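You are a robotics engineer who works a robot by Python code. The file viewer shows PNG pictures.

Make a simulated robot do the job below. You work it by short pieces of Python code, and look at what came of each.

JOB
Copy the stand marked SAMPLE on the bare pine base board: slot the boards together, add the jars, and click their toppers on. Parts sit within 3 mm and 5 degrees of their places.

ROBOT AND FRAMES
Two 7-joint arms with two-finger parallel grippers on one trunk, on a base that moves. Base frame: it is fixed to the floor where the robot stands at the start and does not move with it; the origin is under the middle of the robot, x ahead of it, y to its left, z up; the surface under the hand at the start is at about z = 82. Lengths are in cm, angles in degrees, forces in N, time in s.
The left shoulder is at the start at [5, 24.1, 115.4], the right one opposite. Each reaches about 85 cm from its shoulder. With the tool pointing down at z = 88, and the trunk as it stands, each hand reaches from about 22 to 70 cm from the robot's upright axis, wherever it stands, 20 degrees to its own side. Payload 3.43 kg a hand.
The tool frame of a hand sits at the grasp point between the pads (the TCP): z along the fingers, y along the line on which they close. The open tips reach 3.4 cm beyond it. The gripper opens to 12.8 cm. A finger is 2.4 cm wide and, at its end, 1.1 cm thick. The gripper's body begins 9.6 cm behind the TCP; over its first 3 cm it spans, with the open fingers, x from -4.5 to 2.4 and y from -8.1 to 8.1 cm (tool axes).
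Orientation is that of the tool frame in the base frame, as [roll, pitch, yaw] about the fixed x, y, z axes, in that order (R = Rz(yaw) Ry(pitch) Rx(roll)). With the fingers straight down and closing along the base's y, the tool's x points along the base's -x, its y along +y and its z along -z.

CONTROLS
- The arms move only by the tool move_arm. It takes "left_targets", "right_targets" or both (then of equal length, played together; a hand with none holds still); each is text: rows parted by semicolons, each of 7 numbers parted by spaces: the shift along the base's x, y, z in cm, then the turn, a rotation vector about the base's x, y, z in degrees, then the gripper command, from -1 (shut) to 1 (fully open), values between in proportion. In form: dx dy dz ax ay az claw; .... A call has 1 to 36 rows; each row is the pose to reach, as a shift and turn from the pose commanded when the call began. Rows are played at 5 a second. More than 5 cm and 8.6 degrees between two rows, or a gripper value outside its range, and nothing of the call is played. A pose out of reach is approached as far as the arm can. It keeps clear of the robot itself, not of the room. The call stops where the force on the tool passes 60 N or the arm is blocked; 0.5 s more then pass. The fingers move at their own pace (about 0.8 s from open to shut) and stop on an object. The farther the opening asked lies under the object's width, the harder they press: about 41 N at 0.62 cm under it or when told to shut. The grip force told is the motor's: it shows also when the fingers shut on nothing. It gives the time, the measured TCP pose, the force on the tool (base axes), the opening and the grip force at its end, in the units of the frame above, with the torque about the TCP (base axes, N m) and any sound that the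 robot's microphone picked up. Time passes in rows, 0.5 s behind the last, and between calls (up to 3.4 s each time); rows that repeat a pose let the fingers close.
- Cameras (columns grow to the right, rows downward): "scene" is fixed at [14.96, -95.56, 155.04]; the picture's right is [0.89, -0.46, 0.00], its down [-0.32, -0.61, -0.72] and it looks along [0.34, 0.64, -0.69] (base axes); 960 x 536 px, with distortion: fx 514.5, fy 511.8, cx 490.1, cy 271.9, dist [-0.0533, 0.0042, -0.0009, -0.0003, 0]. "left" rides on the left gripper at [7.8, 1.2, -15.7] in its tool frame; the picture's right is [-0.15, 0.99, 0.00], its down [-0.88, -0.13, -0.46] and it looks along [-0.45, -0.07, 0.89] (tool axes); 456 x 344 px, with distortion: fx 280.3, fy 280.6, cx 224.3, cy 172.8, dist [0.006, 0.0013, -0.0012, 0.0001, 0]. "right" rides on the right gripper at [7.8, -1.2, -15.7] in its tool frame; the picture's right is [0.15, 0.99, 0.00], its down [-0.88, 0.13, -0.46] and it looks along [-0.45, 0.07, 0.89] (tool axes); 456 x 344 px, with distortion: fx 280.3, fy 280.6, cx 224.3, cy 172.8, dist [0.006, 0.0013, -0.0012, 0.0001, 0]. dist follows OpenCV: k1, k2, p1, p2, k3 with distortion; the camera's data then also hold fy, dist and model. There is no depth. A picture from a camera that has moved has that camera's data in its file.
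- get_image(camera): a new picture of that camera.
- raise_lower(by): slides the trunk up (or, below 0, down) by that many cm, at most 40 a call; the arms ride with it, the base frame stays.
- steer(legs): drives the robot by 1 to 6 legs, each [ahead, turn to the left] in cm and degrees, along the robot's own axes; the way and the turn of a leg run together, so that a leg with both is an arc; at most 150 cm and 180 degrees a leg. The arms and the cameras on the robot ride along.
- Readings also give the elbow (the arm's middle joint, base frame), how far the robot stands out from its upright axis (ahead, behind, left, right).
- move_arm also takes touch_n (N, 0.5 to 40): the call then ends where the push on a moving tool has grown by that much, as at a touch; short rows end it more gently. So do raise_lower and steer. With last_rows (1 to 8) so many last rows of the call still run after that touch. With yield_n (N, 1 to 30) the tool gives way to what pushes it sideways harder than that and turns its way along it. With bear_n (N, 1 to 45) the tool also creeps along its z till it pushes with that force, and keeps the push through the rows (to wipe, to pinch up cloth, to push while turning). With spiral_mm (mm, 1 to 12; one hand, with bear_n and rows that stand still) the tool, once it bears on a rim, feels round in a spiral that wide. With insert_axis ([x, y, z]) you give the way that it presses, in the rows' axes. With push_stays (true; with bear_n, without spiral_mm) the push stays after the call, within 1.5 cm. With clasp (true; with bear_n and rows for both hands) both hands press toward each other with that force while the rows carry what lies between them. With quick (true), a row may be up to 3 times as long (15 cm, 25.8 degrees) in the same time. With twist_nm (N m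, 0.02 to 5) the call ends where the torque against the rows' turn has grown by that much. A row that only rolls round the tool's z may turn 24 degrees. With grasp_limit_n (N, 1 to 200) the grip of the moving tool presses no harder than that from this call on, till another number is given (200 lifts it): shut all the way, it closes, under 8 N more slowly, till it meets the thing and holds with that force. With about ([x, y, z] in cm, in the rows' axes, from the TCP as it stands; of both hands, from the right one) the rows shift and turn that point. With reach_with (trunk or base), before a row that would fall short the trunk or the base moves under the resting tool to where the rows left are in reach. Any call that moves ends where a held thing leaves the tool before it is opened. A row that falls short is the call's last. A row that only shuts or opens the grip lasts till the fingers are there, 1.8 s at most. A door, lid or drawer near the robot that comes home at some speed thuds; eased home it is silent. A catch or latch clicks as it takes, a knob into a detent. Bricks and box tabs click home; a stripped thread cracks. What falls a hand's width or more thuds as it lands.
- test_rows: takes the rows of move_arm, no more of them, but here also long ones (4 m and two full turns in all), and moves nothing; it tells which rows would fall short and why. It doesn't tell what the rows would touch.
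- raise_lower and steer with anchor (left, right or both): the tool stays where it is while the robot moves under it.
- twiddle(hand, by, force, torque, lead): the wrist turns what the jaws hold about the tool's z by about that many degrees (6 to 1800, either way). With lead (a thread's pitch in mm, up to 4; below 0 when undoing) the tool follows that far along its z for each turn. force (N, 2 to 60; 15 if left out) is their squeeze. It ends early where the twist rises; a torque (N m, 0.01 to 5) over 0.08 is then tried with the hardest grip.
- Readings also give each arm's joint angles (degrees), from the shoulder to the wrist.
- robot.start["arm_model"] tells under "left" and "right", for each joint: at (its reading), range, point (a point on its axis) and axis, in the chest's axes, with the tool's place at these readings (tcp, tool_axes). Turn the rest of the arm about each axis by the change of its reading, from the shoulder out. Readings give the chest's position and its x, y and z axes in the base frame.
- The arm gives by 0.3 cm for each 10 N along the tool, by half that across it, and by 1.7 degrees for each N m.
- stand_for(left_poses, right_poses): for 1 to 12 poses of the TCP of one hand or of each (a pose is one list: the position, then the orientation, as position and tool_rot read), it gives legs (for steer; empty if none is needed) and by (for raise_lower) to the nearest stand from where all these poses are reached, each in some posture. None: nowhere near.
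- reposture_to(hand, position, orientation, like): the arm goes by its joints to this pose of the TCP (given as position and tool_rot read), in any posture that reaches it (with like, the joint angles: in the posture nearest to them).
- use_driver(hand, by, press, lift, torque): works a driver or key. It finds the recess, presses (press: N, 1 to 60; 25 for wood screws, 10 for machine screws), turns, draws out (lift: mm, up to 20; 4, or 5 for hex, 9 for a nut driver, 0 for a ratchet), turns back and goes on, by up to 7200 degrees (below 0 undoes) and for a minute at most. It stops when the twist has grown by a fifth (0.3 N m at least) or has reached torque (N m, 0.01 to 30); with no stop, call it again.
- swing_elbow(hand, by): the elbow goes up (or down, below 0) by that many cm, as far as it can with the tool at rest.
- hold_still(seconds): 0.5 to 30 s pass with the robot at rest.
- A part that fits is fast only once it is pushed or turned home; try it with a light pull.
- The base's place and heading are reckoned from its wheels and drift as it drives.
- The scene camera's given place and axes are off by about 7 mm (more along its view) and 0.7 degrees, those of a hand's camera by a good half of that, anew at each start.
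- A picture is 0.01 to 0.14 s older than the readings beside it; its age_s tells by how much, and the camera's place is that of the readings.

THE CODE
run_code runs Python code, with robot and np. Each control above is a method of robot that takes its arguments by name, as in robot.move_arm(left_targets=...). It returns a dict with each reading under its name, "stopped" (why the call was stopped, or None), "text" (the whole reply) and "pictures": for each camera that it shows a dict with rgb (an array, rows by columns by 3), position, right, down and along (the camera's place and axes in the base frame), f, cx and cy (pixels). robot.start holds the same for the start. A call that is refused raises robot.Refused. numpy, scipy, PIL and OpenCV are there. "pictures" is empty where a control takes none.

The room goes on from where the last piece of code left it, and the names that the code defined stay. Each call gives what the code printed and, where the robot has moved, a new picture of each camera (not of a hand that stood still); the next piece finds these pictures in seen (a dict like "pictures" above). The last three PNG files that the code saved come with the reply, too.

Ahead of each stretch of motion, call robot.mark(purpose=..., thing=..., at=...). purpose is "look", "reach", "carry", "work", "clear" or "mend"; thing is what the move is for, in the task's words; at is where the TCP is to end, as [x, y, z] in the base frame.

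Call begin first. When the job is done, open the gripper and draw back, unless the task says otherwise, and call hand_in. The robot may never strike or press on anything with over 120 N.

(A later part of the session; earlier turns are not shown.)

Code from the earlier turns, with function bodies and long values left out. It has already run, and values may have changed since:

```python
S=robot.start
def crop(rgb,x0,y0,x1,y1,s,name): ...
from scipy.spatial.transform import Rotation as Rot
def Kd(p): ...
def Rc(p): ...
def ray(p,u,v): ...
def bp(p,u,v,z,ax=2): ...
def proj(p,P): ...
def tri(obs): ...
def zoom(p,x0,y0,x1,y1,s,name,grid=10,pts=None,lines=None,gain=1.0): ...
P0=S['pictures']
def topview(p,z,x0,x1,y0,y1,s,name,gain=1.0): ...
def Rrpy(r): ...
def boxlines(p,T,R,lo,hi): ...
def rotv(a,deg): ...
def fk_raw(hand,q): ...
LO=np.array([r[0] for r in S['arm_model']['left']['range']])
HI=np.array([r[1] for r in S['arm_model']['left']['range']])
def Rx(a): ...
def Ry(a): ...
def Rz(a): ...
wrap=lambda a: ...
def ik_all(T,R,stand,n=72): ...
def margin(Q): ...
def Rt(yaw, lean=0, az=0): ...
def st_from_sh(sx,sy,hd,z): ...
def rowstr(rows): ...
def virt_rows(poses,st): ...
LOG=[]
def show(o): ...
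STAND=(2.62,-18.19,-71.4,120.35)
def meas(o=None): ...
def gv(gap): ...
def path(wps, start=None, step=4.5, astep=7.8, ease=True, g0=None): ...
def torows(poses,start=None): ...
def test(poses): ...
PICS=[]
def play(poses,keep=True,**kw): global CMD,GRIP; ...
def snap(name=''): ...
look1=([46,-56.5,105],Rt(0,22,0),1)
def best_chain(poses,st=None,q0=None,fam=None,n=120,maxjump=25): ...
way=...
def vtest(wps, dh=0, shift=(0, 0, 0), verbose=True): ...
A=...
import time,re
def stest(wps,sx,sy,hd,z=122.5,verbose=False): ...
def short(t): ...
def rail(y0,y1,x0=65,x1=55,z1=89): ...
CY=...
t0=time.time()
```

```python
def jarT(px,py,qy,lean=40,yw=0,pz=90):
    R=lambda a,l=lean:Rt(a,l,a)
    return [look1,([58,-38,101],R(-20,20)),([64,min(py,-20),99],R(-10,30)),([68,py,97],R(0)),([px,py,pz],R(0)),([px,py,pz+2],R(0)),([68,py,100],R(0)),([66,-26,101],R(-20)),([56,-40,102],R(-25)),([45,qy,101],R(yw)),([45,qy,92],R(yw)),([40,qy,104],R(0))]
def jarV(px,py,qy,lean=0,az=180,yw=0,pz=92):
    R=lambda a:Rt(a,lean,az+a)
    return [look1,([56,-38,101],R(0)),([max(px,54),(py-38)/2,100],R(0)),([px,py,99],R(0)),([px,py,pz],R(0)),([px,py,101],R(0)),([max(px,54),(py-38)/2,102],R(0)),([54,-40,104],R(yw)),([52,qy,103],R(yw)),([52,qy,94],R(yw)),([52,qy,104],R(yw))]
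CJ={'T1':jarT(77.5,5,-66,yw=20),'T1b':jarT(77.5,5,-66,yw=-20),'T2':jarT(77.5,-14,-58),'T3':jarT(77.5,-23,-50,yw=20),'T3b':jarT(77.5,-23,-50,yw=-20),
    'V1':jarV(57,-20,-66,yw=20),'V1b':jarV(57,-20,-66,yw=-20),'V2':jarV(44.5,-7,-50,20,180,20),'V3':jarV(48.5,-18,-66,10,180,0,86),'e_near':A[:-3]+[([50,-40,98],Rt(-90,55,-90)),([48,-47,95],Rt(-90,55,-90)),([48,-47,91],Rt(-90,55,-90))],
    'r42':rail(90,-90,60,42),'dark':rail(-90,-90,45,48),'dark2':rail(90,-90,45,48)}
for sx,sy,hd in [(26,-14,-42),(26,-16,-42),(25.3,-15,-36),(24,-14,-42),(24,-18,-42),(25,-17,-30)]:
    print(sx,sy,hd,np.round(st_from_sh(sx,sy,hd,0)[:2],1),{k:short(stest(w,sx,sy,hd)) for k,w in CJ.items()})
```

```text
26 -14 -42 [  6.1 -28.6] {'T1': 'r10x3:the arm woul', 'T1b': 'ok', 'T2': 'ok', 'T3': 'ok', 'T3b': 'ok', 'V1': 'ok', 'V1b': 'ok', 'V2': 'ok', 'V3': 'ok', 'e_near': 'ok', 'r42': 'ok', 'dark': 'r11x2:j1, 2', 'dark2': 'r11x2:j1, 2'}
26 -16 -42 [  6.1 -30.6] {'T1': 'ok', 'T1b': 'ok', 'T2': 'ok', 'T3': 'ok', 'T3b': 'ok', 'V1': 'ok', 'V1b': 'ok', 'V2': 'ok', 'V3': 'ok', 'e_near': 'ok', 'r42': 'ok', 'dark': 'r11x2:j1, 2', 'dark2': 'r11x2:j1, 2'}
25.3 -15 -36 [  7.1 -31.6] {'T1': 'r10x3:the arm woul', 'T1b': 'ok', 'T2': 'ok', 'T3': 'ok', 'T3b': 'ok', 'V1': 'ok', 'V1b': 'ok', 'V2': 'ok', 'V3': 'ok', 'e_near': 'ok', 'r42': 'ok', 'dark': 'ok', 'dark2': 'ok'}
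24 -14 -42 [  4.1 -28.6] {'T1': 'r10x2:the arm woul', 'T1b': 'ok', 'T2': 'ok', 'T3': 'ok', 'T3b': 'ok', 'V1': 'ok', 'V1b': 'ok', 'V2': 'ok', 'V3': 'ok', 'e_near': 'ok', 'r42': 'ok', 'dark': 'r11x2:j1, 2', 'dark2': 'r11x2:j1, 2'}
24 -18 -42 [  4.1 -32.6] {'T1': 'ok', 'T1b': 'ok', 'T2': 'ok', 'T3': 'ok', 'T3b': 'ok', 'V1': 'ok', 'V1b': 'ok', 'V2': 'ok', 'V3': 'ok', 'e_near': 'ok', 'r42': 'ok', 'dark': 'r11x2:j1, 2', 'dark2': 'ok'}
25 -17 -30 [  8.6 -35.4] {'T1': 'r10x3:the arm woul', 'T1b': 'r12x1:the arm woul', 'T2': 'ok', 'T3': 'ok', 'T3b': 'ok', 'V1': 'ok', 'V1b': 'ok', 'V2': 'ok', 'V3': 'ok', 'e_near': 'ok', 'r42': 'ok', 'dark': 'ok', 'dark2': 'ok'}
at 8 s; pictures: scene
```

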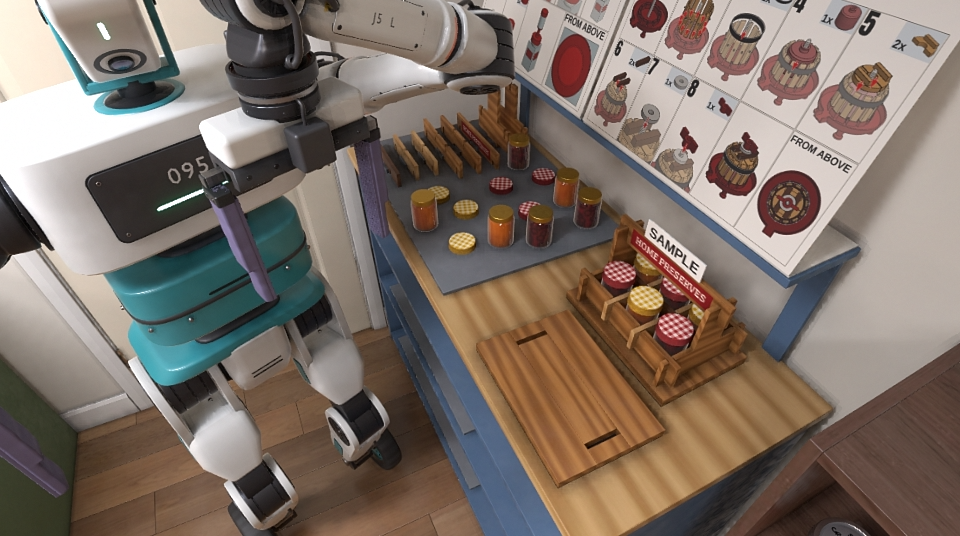

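```python
robot.mark(purpose='reach',thing='stand beside the bench, for the boards and the base board',at=[40,-50,123.5])
o=robot.steer(legs=[[14.5,0],[0,35.5]]);show(o)
o=robot.raise_lower(by=2);show(o);print(o['text'])
```

```text
t: 11.0 | stopped: None | position: [39.83, -49.82, 121.49] | tool_rot: [179.9, 0.0, 143.9] | ft_force: [-0.8, -0.6, -0.1] | moment: [-0.03, -0.02, 0.03] | finger_gap: 12.79 | finger_force: 0.0 | joint angles: [111.4, 16.9, -69.2, 92.9, 114.0, -114.3, 85.1] | elbow: [52.34, -25.78, 132.03] | robot x, y, heading: [7.49, -31.47, -36.2] | chest position: [7.16, -31.65, 120.14]
t: 11.9 | stopped: None | position: [39.77, -49.88, 123.54] | tool_rot: [179.9, 0.0, 143.9] | ft_force: [0.7, -0.3, -0.5] | moment: [-0.01, 0.02, 0.01] | finger_gap: 12.79 | finger_force: 0.0 | joint angles: [111.4, 16.8, -69.1, 92.8, 113.9, -114.4, 85.1] | elbow: [51.95, -25.68, 134.21] | robot x, y, heading: [7.49, -31.47, -36.2] | chest position: [7.28, -31.71, 122.36]
t: 11.9
left_position: [39.77, -49.88, 123.54]
left_tool_rot: [179.9, 0.0, 143.9]
left_ft_force: [0.7, -0.3, -0.5]
left_moment: [-0.01, 0.02, 0.01]
left_finger_gap: 12.79
left_finger_force: 0.0
left_joint angles: [111.4, 16.8, -69.1, 92.8, 113.9, -114.4, 85.1]
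left_elbow: [51.95, -25.68, 134.21]
right_position: [21.41, -80.98, 119.86]
right_tool_rot: [180.0, 0.1, 143.8]
right_ft_force: [-0.2, -0.6, -0.1]
right_moment: [0.04, 0.0, -0.04]
right_finger_gap: 12.8
right_finger_force: 0.0
right_joint angles: [-22.3, 131.7, 38.5, 100.7, -51.0, 91.0, -146.8]
right_elbow: [-8.34, -77.88, 141.55]
trunk travel left (down, up): [-39.5, 0.6]
robot x, y, heading: [7.49, -31.47, -36.2]
stands out: [45.3, 28.0, 37.8, 53.9]
chest position: [7.28, -31.71, 122.36]
chest axes: [[0.8077, -0.5895, -0.0002], [0.5895, 0.8077, 0.0001], [0.0001, -0.0002, 1.0]]
at 12 s; pictures: scene, right, left
```

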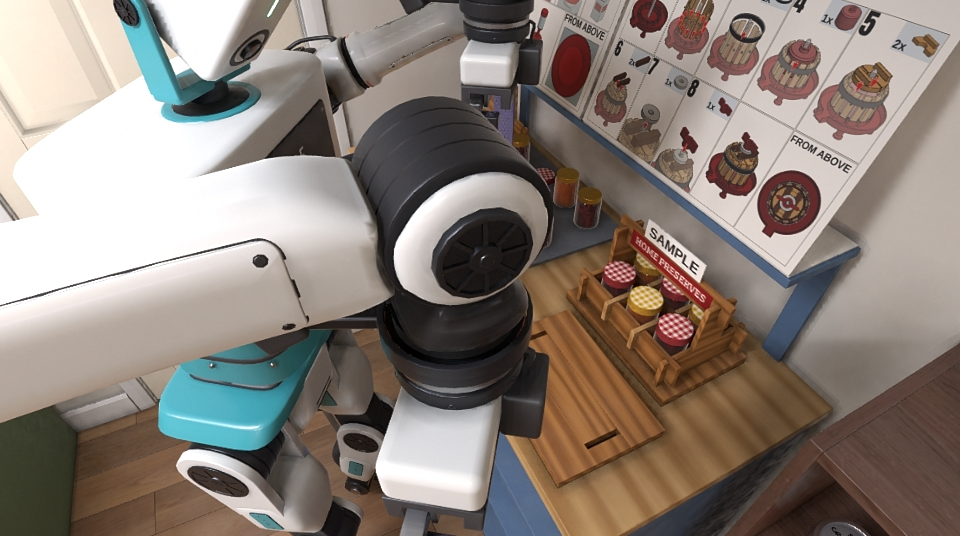

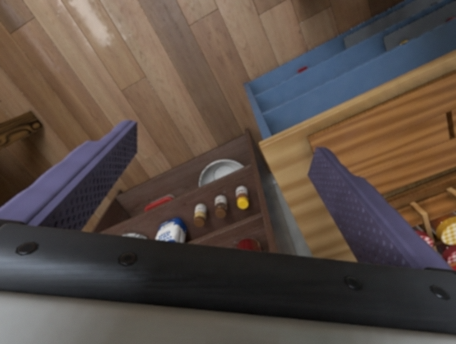

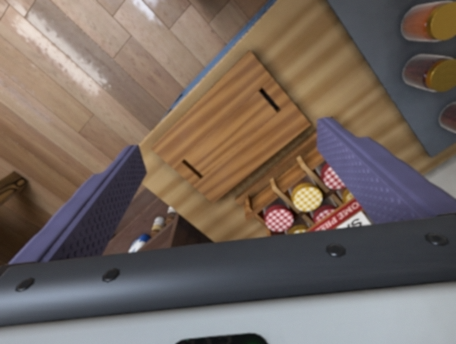

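```python
STAND=(7.28,-31.71,-36.15,122.36)
CMD=list(meas());snap('stand')
print('thing on floor',bp(PICS[-1],20,183,0).round(),bp(PICS[-1],0,190,0).round())
RT0=np.array(last['right_position']);RR0=Rrpy(last['right_tool_rot'])
pl=path([look1],step=3,astep=6);print(len(pl))
pr_=path([([-6,-82,103],Rz(-30)@RR0,1)],start=(RT0,RR0),step=4.4);print(len(pr_))
n=max(len(pl),len(pr_));pl+=[pl[-1]]*(n-len(pl));pr_+=[pr_[-1]]*(n-len(pr_))
t=robot.test_rows(left_targets=torows(pl),right_targets=torows(pr_,(RT0,RR0)))['text'];print(t)
if t.startswith('every'):
    robot.mark(purpose='look',thing='base board mortises and the SAMPLE stand',at=look1[0])
    o=play(pl,right_targets=torows(pr_,(RT0,RR0)));p=snap('look1');zoom(p,60,0,400,260,4,'a.png',grid=20)
```

```text
pic 1 stand
thing on floor [   8. -182.    0.] [   2. -194.    0.]
9
9
every row is in reach
t: 15.2 | stopped: None | position: [45.88, -56.36, 104.76] | tool_rot: [-179.9, 22.1, -179.9] | ft_force: [0.1, 0.1, 0.2] | moment: [-0.05, -0.01, -0.02] | finger_gap: 12.79 | finger_force: 0.1 | joint angles: [109.3, 8.9, -102.5, 98.0, 89.2, -90.4, 123.2] | elbow: [50.84, -30.3, 131.88] | robot x, y, heading: [7.49, -31.47, -36.2] | chest position: [7.27, -31.7, 122.32]
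   left joints allow a turn about the tool's z of : [290.0, -50.0]
   right joints allow a turn about the tool's z of : [310.0, -30.0]
   meas-target [-0.12  0.14 -0.24] [-0.09 -0.1   0.06]
pic 2 look1
at 15 s; pictures: scene, right, left, a.png
```

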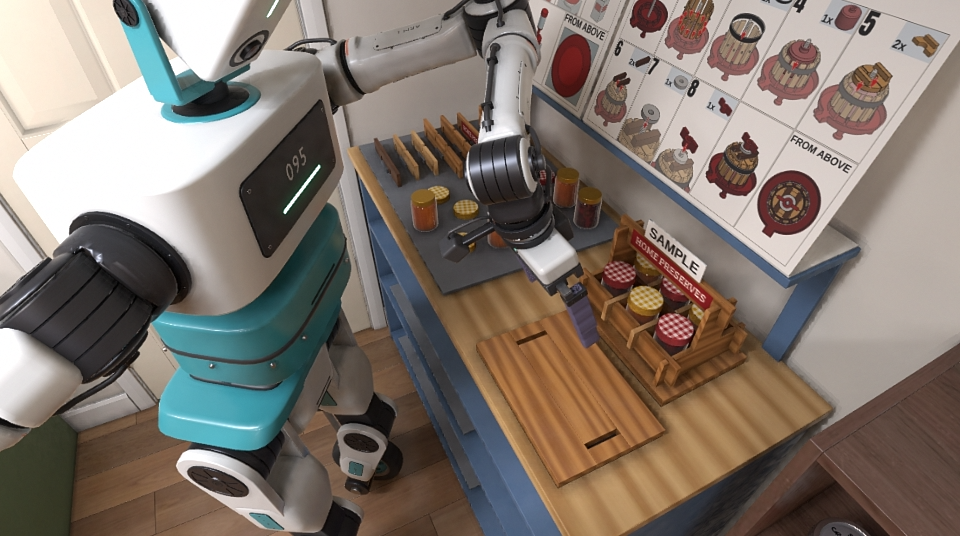

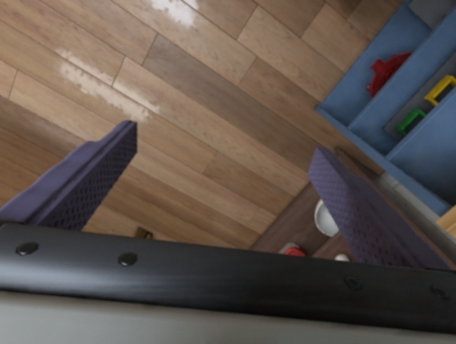

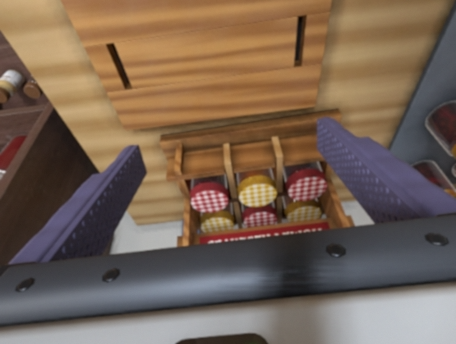

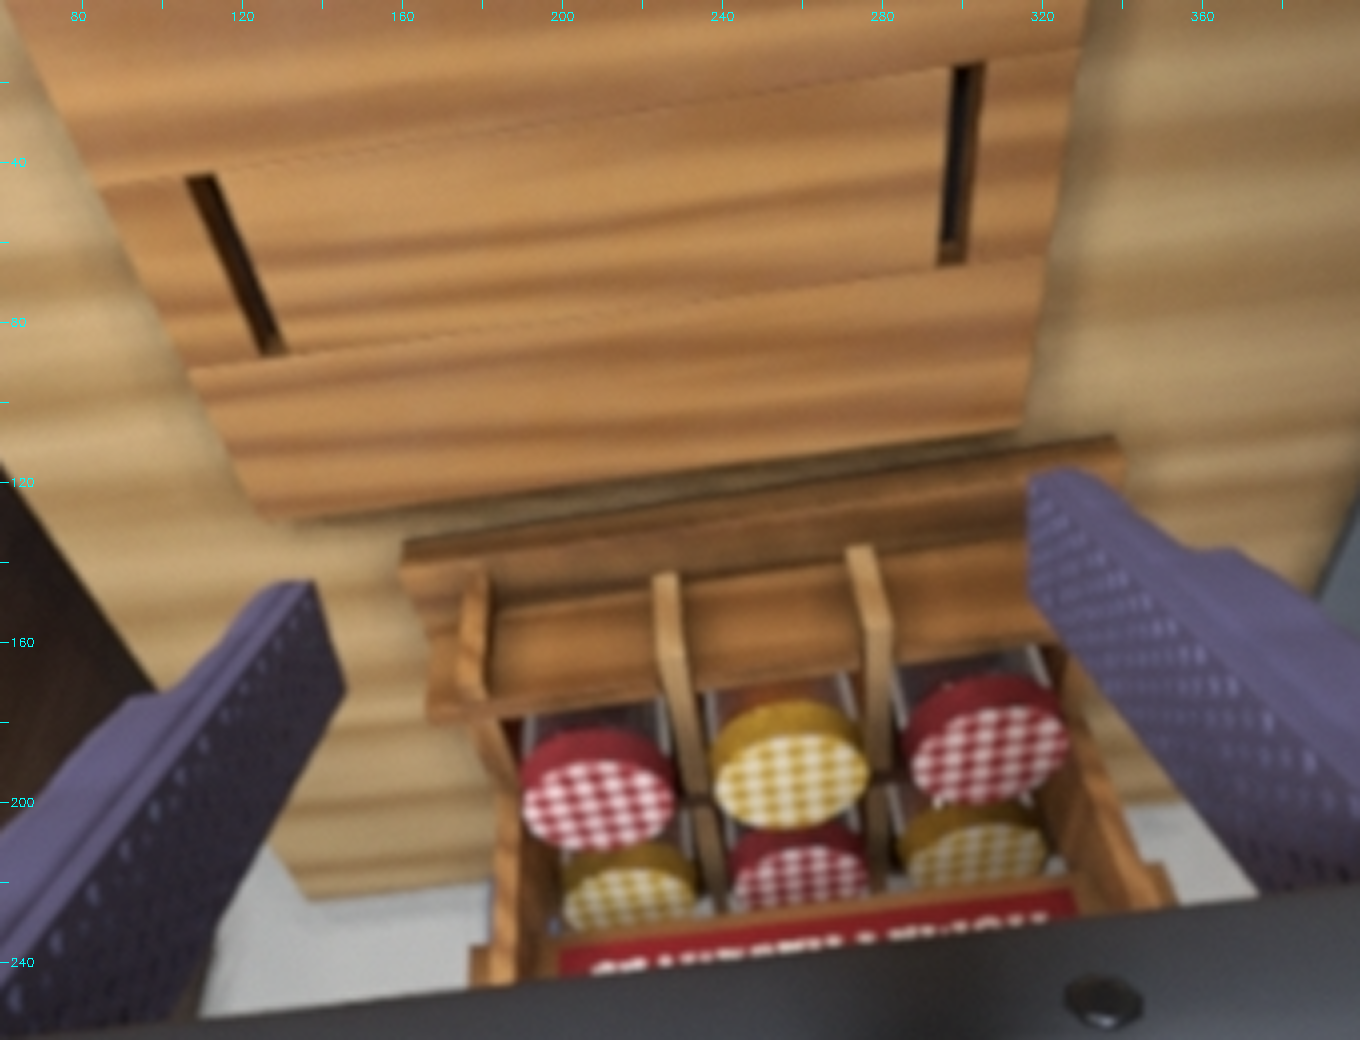

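```python
def fk_world(o):
    T,R,pts,axs=fk_raw('left',o['left_joint angles']);C=np.array(o['chest axes']);c=np.array(o['chest position'])
    return c+C@T,C@R
for o in LOG:
    T,R=fk_world(o);Tm,Rm=meas(o);print((Tm-T).round(2),Rot.from_matrix(Rm@R.T).as_rotvec(degrees=True).round(2))
# nominal hand-eye from the pictures
for p in PICS:
    print((p['R'].T@(p['position']-p['T'])).round(3),(Rc(p)@p['R']).round(4).ravel())
def avg(cam,n=6):
    ps=[robot.get_image(camera=cam)['pictures'][cam] for _ in range(n)]
    A=np.array([q['rgb'] for q in ps],float);p=dict(ps[-1]);p['rgb']=A.mean(0).round().astype(np.uint8);p['noise']=A.std(0).mean();p['poss']=[q['position'] for q in ps]
    return p
a=avg('left');print(a['noise'],a['poss']);PICS[2]['rgb']=a['rgb']
SC2=avg('scene');print(SC2['noise'])
p=PICS[2];g=12.79/2
L=boxlines(p,p['T'],p['R'],[-1.2,g,-3],[1.2,g+1.1,3.4])+boxlines(p,p['T'],p['R'],[-1.2,-g-1.1,-3],[1.2,-g,3.4])
zoom(p,60,120,180,240,8,'a.png',lines=L,gain=1.4);zoom(p,290,100,410,220,8,'b.png',lines=L,gain=1.4)
print(robot.get_image(camera='left')['text'])
```

```text
[-0.02 -0.05  0.08] [0.1  0.08 0.03]
[  9.1  -73.9   -0.01] [  0.16  -0.09 175.54]
[  8.62 -70.17  -0.07] [  -0.01   -0.17 -142.76]
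[  5.5  -43.69   0.18] [  0.1   -0.01 -72.25]
[  5.28 -43.67  -0.04] [  0.11   0.07 -72.23]
[  3.28 -54.06  -0.15] [  0.    -0.06 -72.22]
[  7.87   1.28 -15.89] [-0.15  0.99  0.   -0.88 -0.13 -0.45 -0.45 -0.07  0.89]
[  7.84   1.16 -15.71] [-0.15  0.99  0.   -0.88 -0.13 -0.46 -0.45 -0.07  0.89]
[  7.59   1.21 -15.79] [-0.15  0.99  0.   -0.88 -0.13 -0.46 -0.45 -0.07  0.89]
4.541935206909295 [array([ 32.91, -55.15, 116.53]), array([ 32.91, -55.15, 116.53]), array([ 32.91, -55.15, 116.53]), array([ 32.91, -55.15, 116.53]), array([ 32.91, -55.15, 116.53]), array([ 32.91, -55.15, 116.53])]
0.6829167927273525
taken
at 15 s; pictures: a.png, b.png
```

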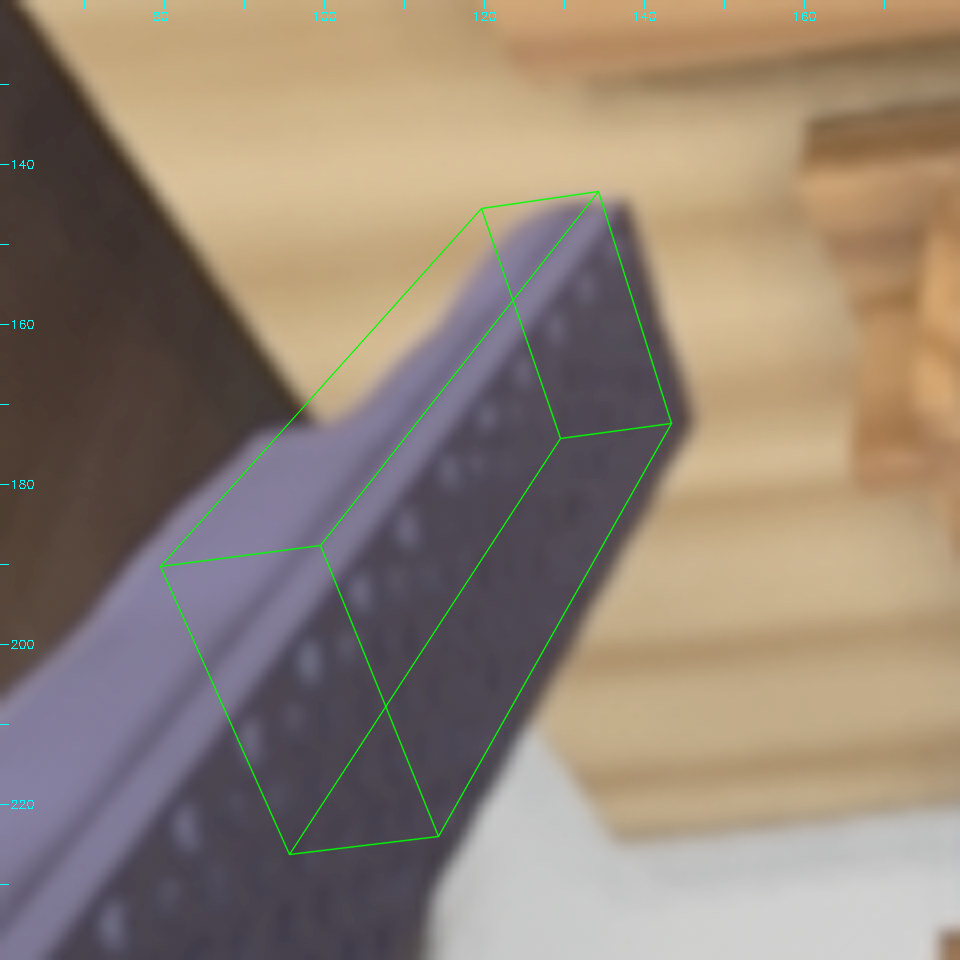

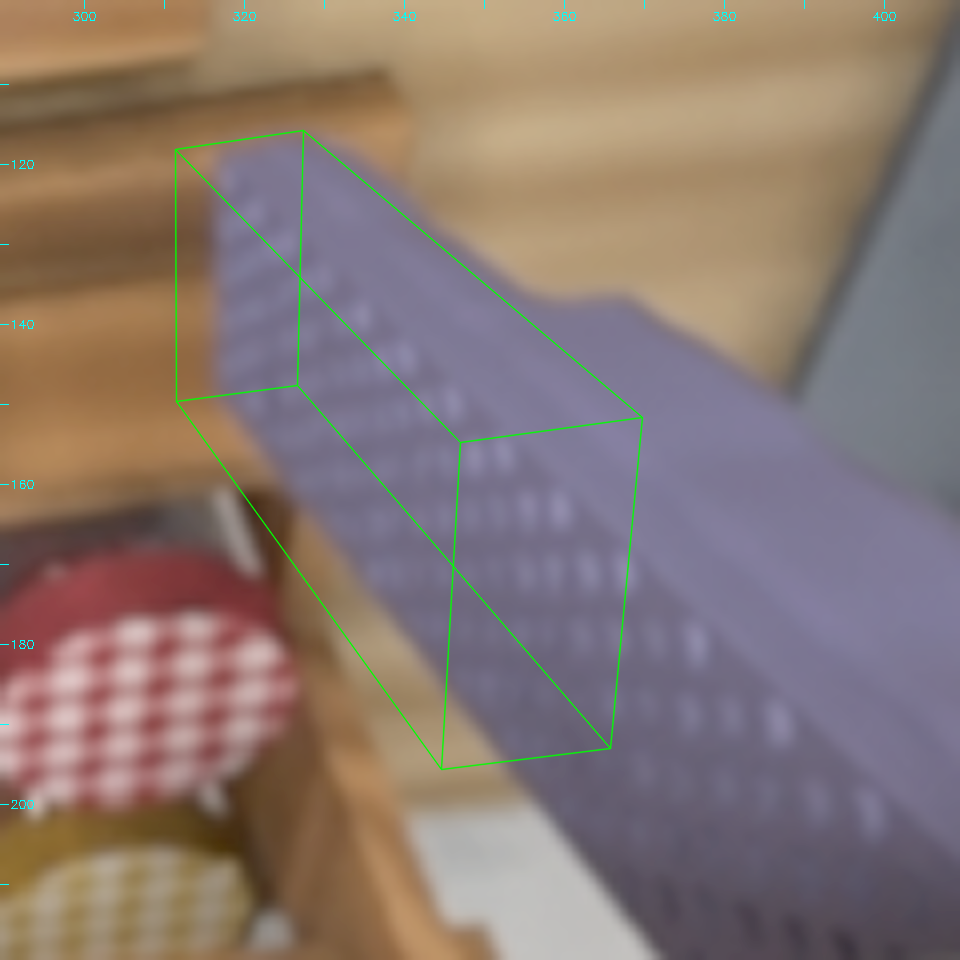

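```python
def fk_world(o):
    T,R,pts,axs=fk_raw('left',o['left_joint angles']);C=np.array(o['chest axes']).T;c=np.array(o['chest position'])
    return c+C@T,C@R
for o in LOG:
    T,R=fk_world(o);Tm,Rm=meas(o);print((Tm-T).round(2),Rot.from_matrix(Rm@R.T).as_rotvec(degrees=True).round(2),list(o['pictures']))
np.set_printoptions(precision=3)
q=last['pictures']['left'];Tm,Rm=meas();print('reply pic',Rm.T@(q['position']-Tm),(Rc(q)@Rm).round(4).ravel(),q['position'])
q=P0['left'];Tm,Rm=meas(S);print('start pic',Rm.T@(q['position']-Tm),(Rc(q)@Rm).round(4).ravel())
print('seen',seen['left']['position'] if 'left' in seen else None)
g=robot.get_image(camera='left');print({k:v for k,v in g.items() if k!='pictures'})
for p in PICS: print((Rc(p)@p['R']).round(4).ravel())
print(last['text'])
```

```text
[-0.02 -0.05  0.07] [0.12 0.1  0.03] []
[-0.14  0.01 -0.03] [0.08 0.11 0.04] []
[-0.06 -0.07 -0.09] [-0.1  -0.03 -0.06] []
[ 0.09 -0.06  0.19] [ 0.08 -0.09  0.03] []
[-0.09 -0.03 -0.03] [ 0.1  -0.01  0.02] []
[-0.17  0.01 -0.14] [-0.04 -0.04  0.02] []
Traceback (most recent call last):
  File "code20", line 8, in <module>
    q=last['pictures']['left'];Tm,Rm=meas();print('reply pic',Rm.T@(q['position']-Tm),(Rc(q)@Rm).round(4).ravel(),q['position'])
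      ~~~~~~~~~~~~~~~~^^^^^^^^
KeyError: 'left'
at 15 s; pictures: none, as the robot has not moved
```

```python
q=P0['left'];Tm,Rm=meas(S);print('start pic',Rm.T@(q['position']-Tm),(Rc(q)@Rm).round(4).ravel())
g=robot.get_image(camera='left');print({k:v for k,v in g.items() if k!='pictures'})
for p in PICS: print((Rc(p)@p['R']).round(4).ravel())
p=PICS[2];print('vs cmd',p['cmd'][1].T@(p['position']-p['cmd'][0]),(Rc(p)@p['cmd'][1]).round(4).ravel())
for k in seen: print(k,seen[k]['position'],seen[k]['age_s'])
print(last['text'])
```

```text
start pic [  7.757   1.287 -15.704] [-0.145  0.989  0.001 -0.88  -0.129 -0.457 -0.452 -0.067  0.889]
{'stopped': None, 'text': 'taken', 'taken': ''}
[-0.146  0.989  0.001 -0.881 -0.129 -0.455 -0.45  -0.067  0.891]
[-0.147  0.989  0.003 -0.881 -0.13  -0.455 -0.45  -0.07   0.89 ]
[-0.147  0.989  0.001 -0.88  -0.131 -0.456 -0.451 -0.068  0.89 ]
vs cmd [  7.818   1.35  -15.594] [-0.146  0.989  0.001 -0.88  -0.129 -0.458 -0.453 -0.068  0.889]
scene [ 14.96 -95.56 155.04] 0.068
right [-10.3  -75.48 118.59] 0.075
left [ 32.91 -55.15 116.53] 0.064
t: 15.2
left_position: [45.88, -56.36, 104.76]
left_tool_rot: [-179.9, 22.1, -179.9]
left_ft_force: [0.1, 0.1, 0.2]
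left_moment: [-0.05, -0.01, -0.02]
left_finger_gap: 12.79
left_finger_force: 0.1
left_joint angles: [109.3, 8.9, -102.5, 98.0, 89.2, -90.4, 123.2]
left_elbow: [50.84, -30.3, 131.88]
right_position: [-6.03, -82.08, 103.03]
right_tool_rot: [179.6, 0.0, 114.1]
right_ft_force: [-0.1, -0.4, 1.0]
right_moment: [0.06, 0.01, -0.05]
right_finger_gap: 12.8
right_finger_force: 0.1
right_joint angles: [-58.2, 56.0, 81.8, 132.1, -90.4, 115.1, -140.9]
right_elbow: [-29.23, -67.97, 113.78]
left joints allow a turn about the tool's z of: [290.0, -50.0]
right joints allow a turn about the tool's z of: [310.0, -30.0]
trunk travel left (down, up): [-39.5, 0.6]
robot x, y, heading: [7.49, -31.47, -36.2]
stands out: [52.2, 28.0, 32.2, 56.9]
chest position: [7.27, -31.7, 122.32]
chest axes: [[0.8078, -0.5895, -0.0001], [0.5895, 0.8078, 0.0001], [0.0, -0.0001, 1.0]]
at 15 s; pictures: none, as the robot has not moved
```

```python
from scipy.optimize import least_squares
from scipy.ndimage import map_coordinates, gaussian_filter
from matplotlib.path import Path as MPath
```

```text
Traceback (most recent call last):
  File "code22", line 4, in <module>
    from matplotlib.path import Path as MPath
ModuleNotFoundError: No module named 'matplotlib'
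at 15 s; pictures: none, as the robot has not moved
```

```python
zoom(SC2,560,205,670,345,8,'a.png',gain=1.3,grid=5);zoom(SC2,640,280,760,410,8,'b.png',gain=1.3,grid=5);zoom(PICS[2],150,100,360,250,6,'c.png',gain=1.2,grid=5)
```

```text
at 15 s; pictures: a.png, b.png, c.png
```

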